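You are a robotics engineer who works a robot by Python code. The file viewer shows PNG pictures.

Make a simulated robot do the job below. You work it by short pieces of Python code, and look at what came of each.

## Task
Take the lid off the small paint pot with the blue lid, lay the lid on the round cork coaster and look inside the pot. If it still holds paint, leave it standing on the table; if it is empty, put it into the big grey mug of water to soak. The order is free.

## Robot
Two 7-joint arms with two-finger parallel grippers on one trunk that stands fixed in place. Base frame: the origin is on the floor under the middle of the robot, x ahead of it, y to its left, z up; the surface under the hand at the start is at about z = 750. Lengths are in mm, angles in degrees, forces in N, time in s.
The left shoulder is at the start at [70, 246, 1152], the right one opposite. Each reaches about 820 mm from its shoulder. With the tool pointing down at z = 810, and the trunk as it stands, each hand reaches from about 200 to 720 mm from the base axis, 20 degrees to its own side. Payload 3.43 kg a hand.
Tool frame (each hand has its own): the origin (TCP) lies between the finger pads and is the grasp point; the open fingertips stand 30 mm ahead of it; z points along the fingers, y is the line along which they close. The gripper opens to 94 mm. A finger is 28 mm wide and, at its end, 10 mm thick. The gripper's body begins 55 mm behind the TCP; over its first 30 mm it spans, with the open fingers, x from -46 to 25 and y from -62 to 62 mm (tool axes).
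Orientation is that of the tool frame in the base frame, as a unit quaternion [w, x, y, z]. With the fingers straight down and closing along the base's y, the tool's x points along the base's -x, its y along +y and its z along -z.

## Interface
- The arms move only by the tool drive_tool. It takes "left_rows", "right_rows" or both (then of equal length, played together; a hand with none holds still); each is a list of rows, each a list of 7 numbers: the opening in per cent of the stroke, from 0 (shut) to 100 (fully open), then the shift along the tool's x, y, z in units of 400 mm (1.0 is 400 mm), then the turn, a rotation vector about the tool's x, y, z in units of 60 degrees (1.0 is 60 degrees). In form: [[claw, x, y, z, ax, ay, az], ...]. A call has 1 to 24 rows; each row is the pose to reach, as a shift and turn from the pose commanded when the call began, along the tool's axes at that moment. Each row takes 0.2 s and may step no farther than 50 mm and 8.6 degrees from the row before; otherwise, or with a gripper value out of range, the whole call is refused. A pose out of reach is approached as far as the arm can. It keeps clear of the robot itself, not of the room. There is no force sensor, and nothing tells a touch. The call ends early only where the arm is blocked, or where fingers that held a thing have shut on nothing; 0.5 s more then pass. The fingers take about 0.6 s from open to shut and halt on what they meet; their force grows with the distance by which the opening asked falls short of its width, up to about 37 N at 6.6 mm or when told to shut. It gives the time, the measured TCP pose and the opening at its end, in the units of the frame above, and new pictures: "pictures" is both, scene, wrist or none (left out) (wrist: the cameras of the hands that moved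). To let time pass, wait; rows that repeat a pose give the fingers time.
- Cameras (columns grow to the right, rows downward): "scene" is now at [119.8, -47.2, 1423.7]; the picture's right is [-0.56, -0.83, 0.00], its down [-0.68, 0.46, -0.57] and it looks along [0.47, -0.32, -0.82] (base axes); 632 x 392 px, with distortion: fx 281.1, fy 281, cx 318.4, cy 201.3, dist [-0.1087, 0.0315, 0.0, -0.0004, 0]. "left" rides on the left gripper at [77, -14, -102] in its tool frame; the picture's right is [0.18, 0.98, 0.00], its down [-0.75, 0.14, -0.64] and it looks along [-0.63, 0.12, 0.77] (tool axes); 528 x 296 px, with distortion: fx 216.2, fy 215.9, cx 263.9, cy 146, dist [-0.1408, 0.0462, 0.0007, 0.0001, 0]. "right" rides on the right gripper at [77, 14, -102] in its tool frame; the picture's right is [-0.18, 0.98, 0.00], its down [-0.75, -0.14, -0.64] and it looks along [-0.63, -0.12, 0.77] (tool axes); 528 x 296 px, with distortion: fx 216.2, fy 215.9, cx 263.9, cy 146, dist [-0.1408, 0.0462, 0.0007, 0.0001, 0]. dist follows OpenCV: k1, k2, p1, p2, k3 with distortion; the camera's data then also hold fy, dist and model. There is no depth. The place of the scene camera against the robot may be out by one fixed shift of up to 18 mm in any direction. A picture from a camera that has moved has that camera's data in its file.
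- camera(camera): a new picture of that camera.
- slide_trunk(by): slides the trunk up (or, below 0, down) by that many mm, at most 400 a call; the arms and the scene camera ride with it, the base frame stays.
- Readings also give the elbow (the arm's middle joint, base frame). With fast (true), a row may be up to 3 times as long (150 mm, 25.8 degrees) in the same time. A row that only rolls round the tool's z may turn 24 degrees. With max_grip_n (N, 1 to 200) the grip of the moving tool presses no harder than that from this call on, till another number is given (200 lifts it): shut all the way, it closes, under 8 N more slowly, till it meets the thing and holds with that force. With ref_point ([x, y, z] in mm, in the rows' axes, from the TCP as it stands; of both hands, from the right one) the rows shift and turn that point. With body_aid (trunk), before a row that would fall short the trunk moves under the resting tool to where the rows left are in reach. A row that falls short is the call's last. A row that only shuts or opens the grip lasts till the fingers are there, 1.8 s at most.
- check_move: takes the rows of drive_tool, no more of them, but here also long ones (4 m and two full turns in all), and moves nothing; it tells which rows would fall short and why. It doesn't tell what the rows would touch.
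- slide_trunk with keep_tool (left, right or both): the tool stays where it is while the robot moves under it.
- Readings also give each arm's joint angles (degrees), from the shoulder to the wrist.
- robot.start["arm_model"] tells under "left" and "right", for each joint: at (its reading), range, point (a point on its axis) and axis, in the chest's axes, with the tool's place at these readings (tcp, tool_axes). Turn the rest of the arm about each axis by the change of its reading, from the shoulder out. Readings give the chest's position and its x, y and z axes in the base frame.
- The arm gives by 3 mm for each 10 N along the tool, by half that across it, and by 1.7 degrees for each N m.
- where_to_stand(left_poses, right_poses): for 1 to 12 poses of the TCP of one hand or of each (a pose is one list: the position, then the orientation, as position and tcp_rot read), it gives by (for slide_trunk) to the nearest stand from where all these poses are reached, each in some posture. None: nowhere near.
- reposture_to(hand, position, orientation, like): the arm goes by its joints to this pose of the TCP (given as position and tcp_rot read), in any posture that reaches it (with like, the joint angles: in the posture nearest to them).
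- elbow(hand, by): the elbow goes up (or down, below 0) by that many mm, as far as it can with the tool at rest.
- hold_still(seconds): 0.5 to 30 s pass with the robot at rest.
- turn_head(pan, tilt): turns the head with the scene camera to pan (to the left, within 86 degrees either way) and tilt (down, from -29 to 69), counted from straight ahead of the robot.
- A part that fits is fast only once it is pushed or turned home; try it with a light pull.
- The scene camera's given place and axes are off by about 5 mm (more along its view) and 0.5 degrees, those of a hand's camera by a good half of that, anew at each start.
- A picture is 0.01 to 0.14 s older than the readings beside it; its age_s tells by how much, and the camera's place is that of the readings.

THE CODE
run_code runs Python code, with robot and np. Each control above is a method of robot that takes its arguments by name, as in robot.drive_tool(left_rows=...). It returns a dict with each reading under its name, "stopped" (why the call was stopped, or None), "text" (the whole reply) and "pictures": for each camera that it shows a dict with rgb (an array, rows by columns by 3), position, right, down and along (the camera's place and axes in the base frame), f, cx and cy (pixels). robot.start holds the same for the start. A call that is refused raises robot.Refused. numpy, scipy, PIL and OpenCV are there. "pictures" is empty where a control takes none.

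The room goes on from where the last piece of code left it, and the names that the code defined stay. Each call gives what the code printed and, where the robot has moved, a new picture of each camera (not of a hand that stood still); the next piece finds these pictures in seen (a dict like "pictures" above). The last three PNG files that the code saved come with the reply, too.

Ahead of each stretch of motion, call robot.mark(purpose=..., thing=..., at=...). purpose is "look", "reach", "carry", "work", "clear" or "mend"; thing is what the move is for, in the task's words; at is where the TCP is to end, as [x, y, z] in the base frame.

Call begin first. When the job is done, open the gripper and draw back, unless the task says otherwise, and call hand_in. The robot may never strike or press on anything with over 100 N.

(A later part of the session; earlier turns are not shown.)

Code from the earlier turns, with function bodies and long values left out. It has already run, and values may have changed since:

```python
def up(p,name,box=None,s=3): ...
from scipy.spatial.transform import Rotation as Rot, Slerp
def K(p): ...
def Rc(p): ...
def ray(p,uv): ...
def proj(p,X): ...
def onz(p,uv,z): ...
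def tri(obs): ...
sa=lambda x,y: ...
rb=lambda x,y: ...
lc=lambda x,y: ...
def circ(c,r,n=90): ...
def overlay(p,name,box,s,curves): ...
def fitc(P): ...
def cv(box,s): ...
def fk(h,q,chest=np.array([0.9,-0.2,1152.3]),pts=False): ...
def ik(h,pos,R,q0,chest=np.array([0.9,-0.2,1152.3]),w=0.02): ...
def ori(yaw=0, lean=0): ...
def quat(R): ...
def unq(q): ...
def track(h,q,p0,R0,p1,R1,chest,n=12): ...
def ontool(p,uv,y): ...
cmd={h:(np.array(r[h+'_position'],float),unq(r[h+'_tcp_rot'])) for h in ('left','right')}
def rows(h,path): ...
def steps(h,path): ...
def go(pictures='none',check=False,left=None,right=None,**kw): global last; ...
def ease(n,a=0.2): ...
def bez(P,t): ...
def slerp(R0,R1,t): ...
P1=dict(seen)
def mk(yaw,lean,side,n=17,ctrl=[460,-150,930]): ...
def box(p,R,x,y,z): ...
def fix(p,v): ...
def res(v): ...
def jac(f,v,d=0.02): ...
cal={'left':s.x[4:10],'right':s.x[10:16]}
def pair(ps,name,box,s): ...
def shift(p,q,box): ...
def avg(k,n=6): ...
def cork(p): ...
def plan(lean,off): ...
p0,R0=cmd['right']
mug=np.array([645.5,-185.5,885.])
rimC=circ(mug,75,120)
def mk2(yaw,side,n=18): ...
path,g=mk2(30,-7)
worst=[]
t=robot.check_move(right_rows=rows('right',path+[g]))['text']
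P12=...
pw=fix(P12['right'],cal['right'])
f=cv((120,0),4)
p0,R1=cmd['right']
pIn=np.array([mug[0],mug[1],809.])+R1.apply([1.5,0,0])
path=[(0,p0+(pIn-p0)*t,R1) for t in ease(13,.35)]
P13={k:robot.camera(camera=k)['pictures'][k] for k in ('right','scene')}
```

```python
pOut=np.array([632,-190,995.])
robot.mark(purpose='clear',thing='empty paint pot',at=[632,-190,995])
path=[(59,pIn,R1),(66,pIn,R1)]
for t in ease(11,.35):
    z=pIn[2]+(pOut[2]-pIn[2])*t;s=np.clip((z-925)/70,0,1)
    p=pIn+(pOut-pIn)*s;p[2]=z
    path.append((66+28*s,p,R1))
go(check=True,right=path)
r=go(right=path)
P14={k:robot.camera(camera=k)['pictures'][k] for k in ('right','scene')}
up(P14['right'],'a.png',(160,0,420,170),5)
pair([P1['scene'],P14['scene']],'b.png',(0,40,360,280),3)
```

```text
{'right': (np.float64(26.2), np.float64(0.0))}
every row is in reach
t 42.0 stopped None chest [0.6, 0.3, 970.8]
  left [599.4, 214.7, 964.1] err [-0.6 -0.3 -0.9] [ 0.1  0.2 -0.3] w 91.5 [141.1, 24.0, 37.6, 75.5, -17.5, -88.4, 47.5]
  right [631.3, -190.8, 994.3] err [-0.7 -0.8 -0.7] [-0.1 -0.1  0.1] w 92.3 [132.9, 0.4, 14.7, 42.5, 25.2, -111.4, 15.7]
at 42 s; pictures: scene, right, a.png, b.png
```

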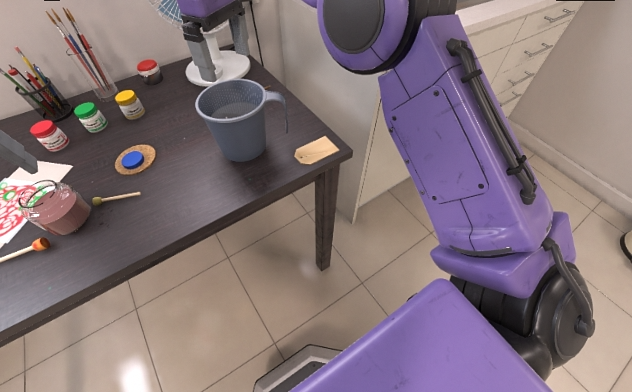

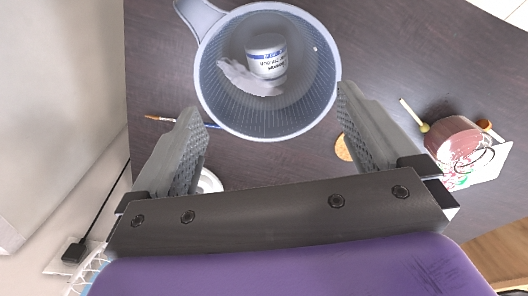

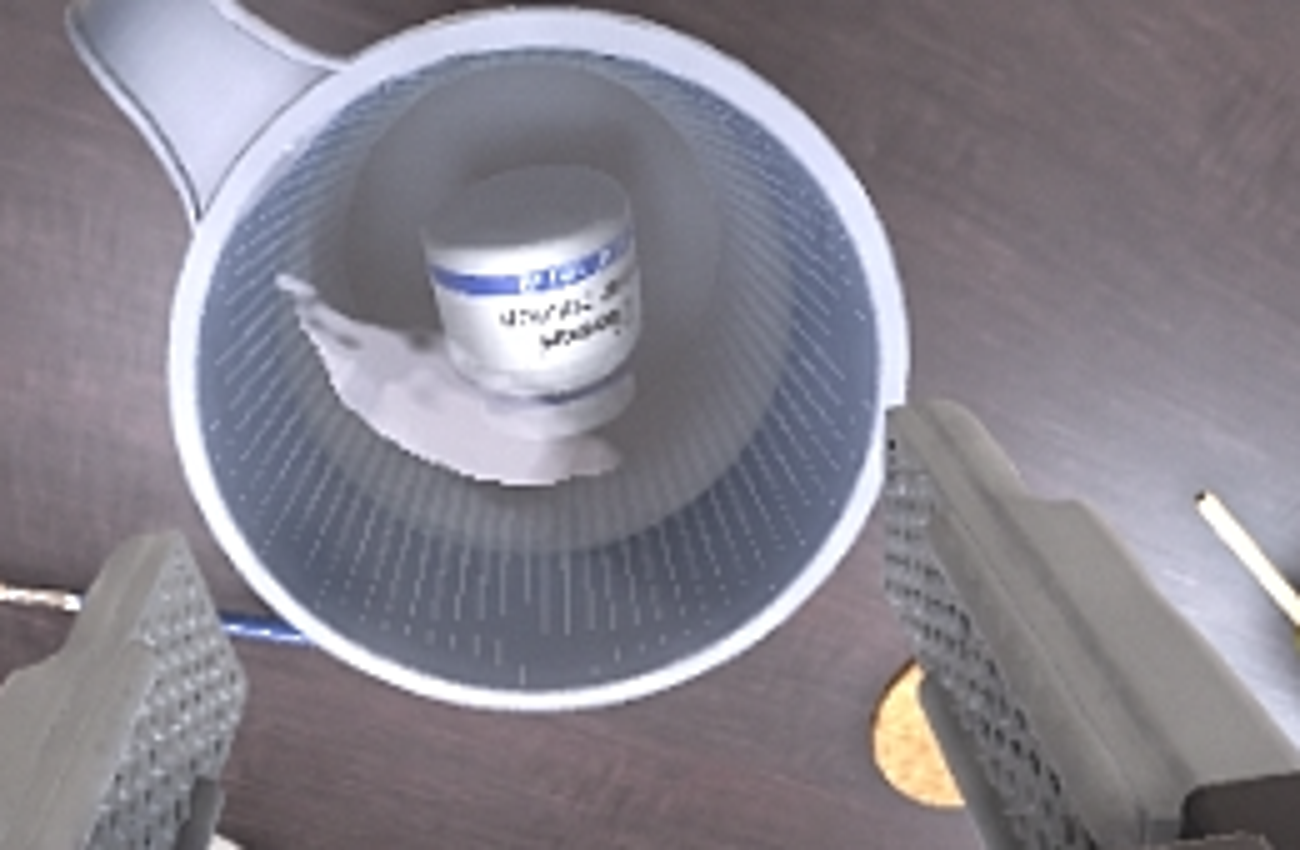

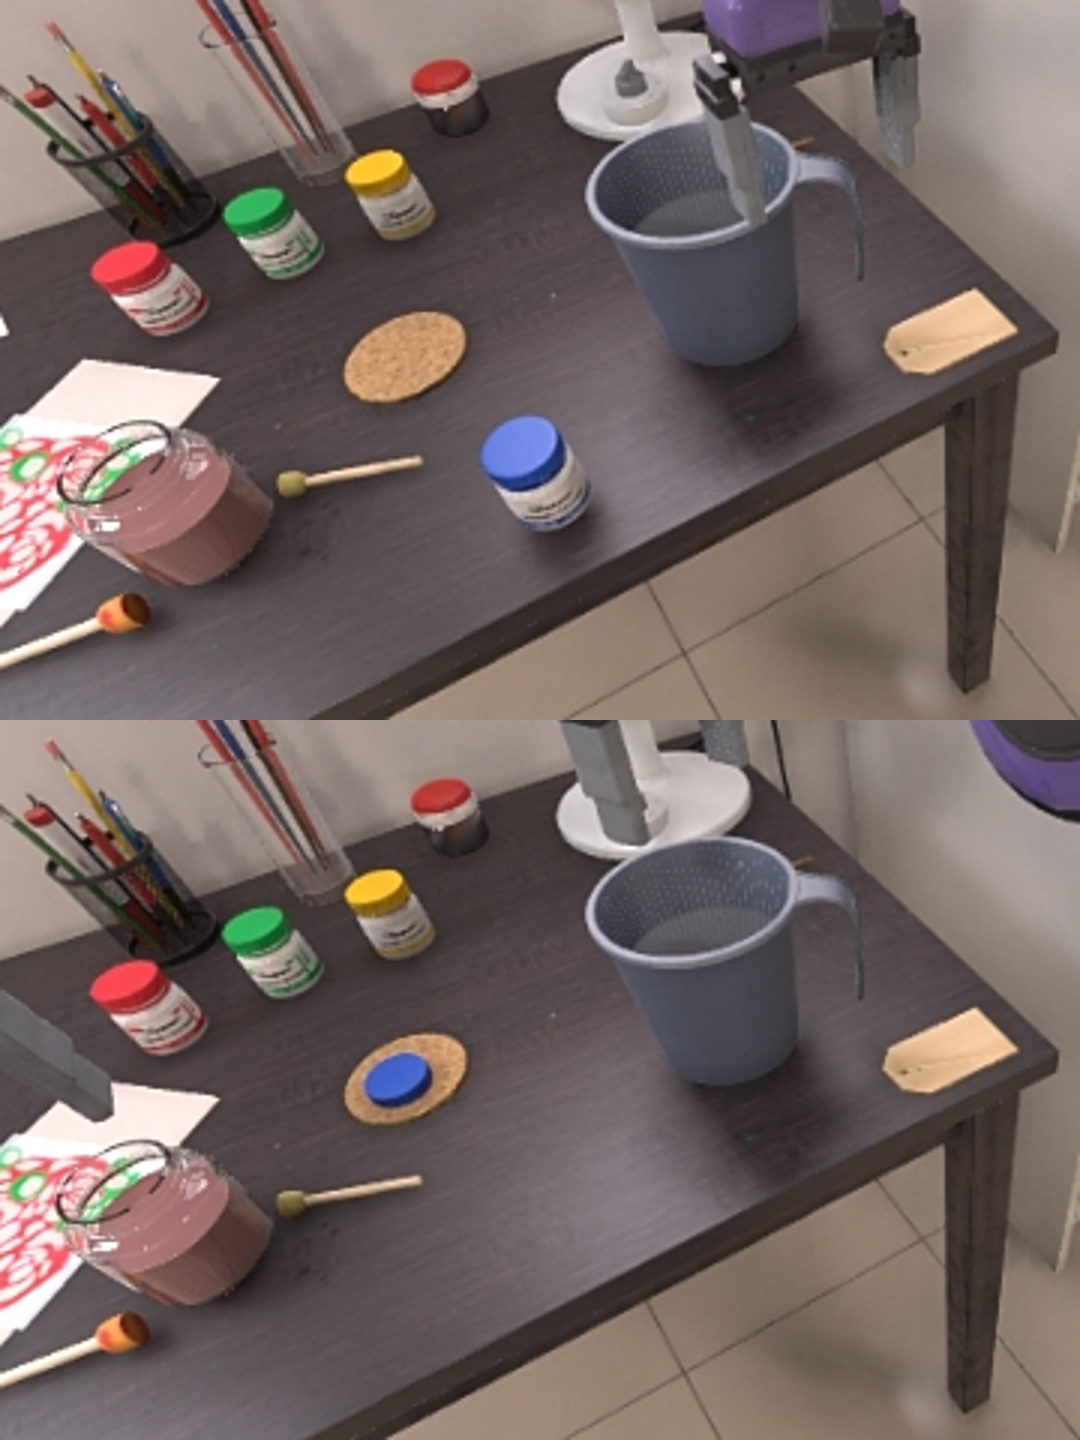

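```python
import time;time.sleep(2.5)
p=robot.camera(camera='right')['pictures']['right'];up(p,'a.png',(160,0,420,170),5)
```

```text
at 42 s; pictures: a.png
```

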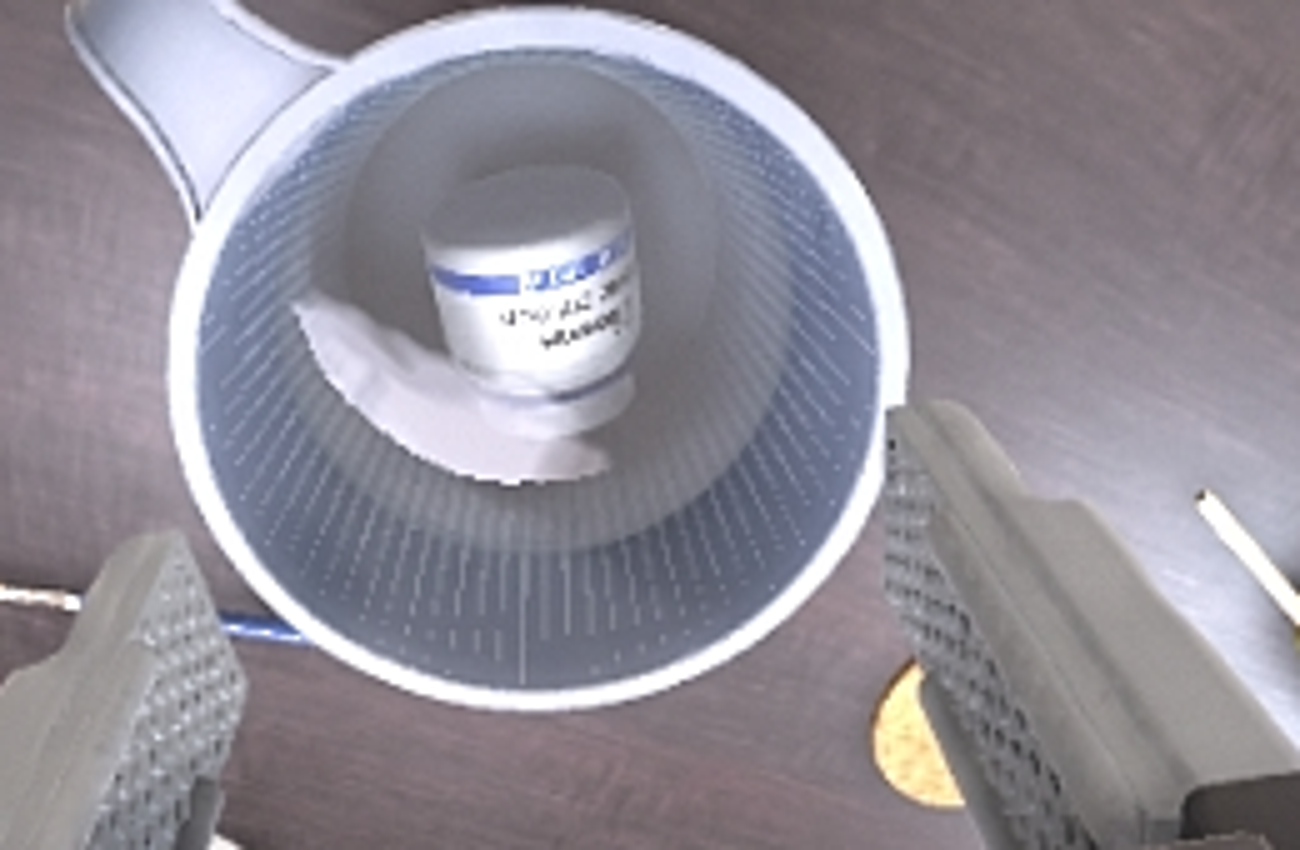

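Request:
hand_in()

```text
Handed in.
```

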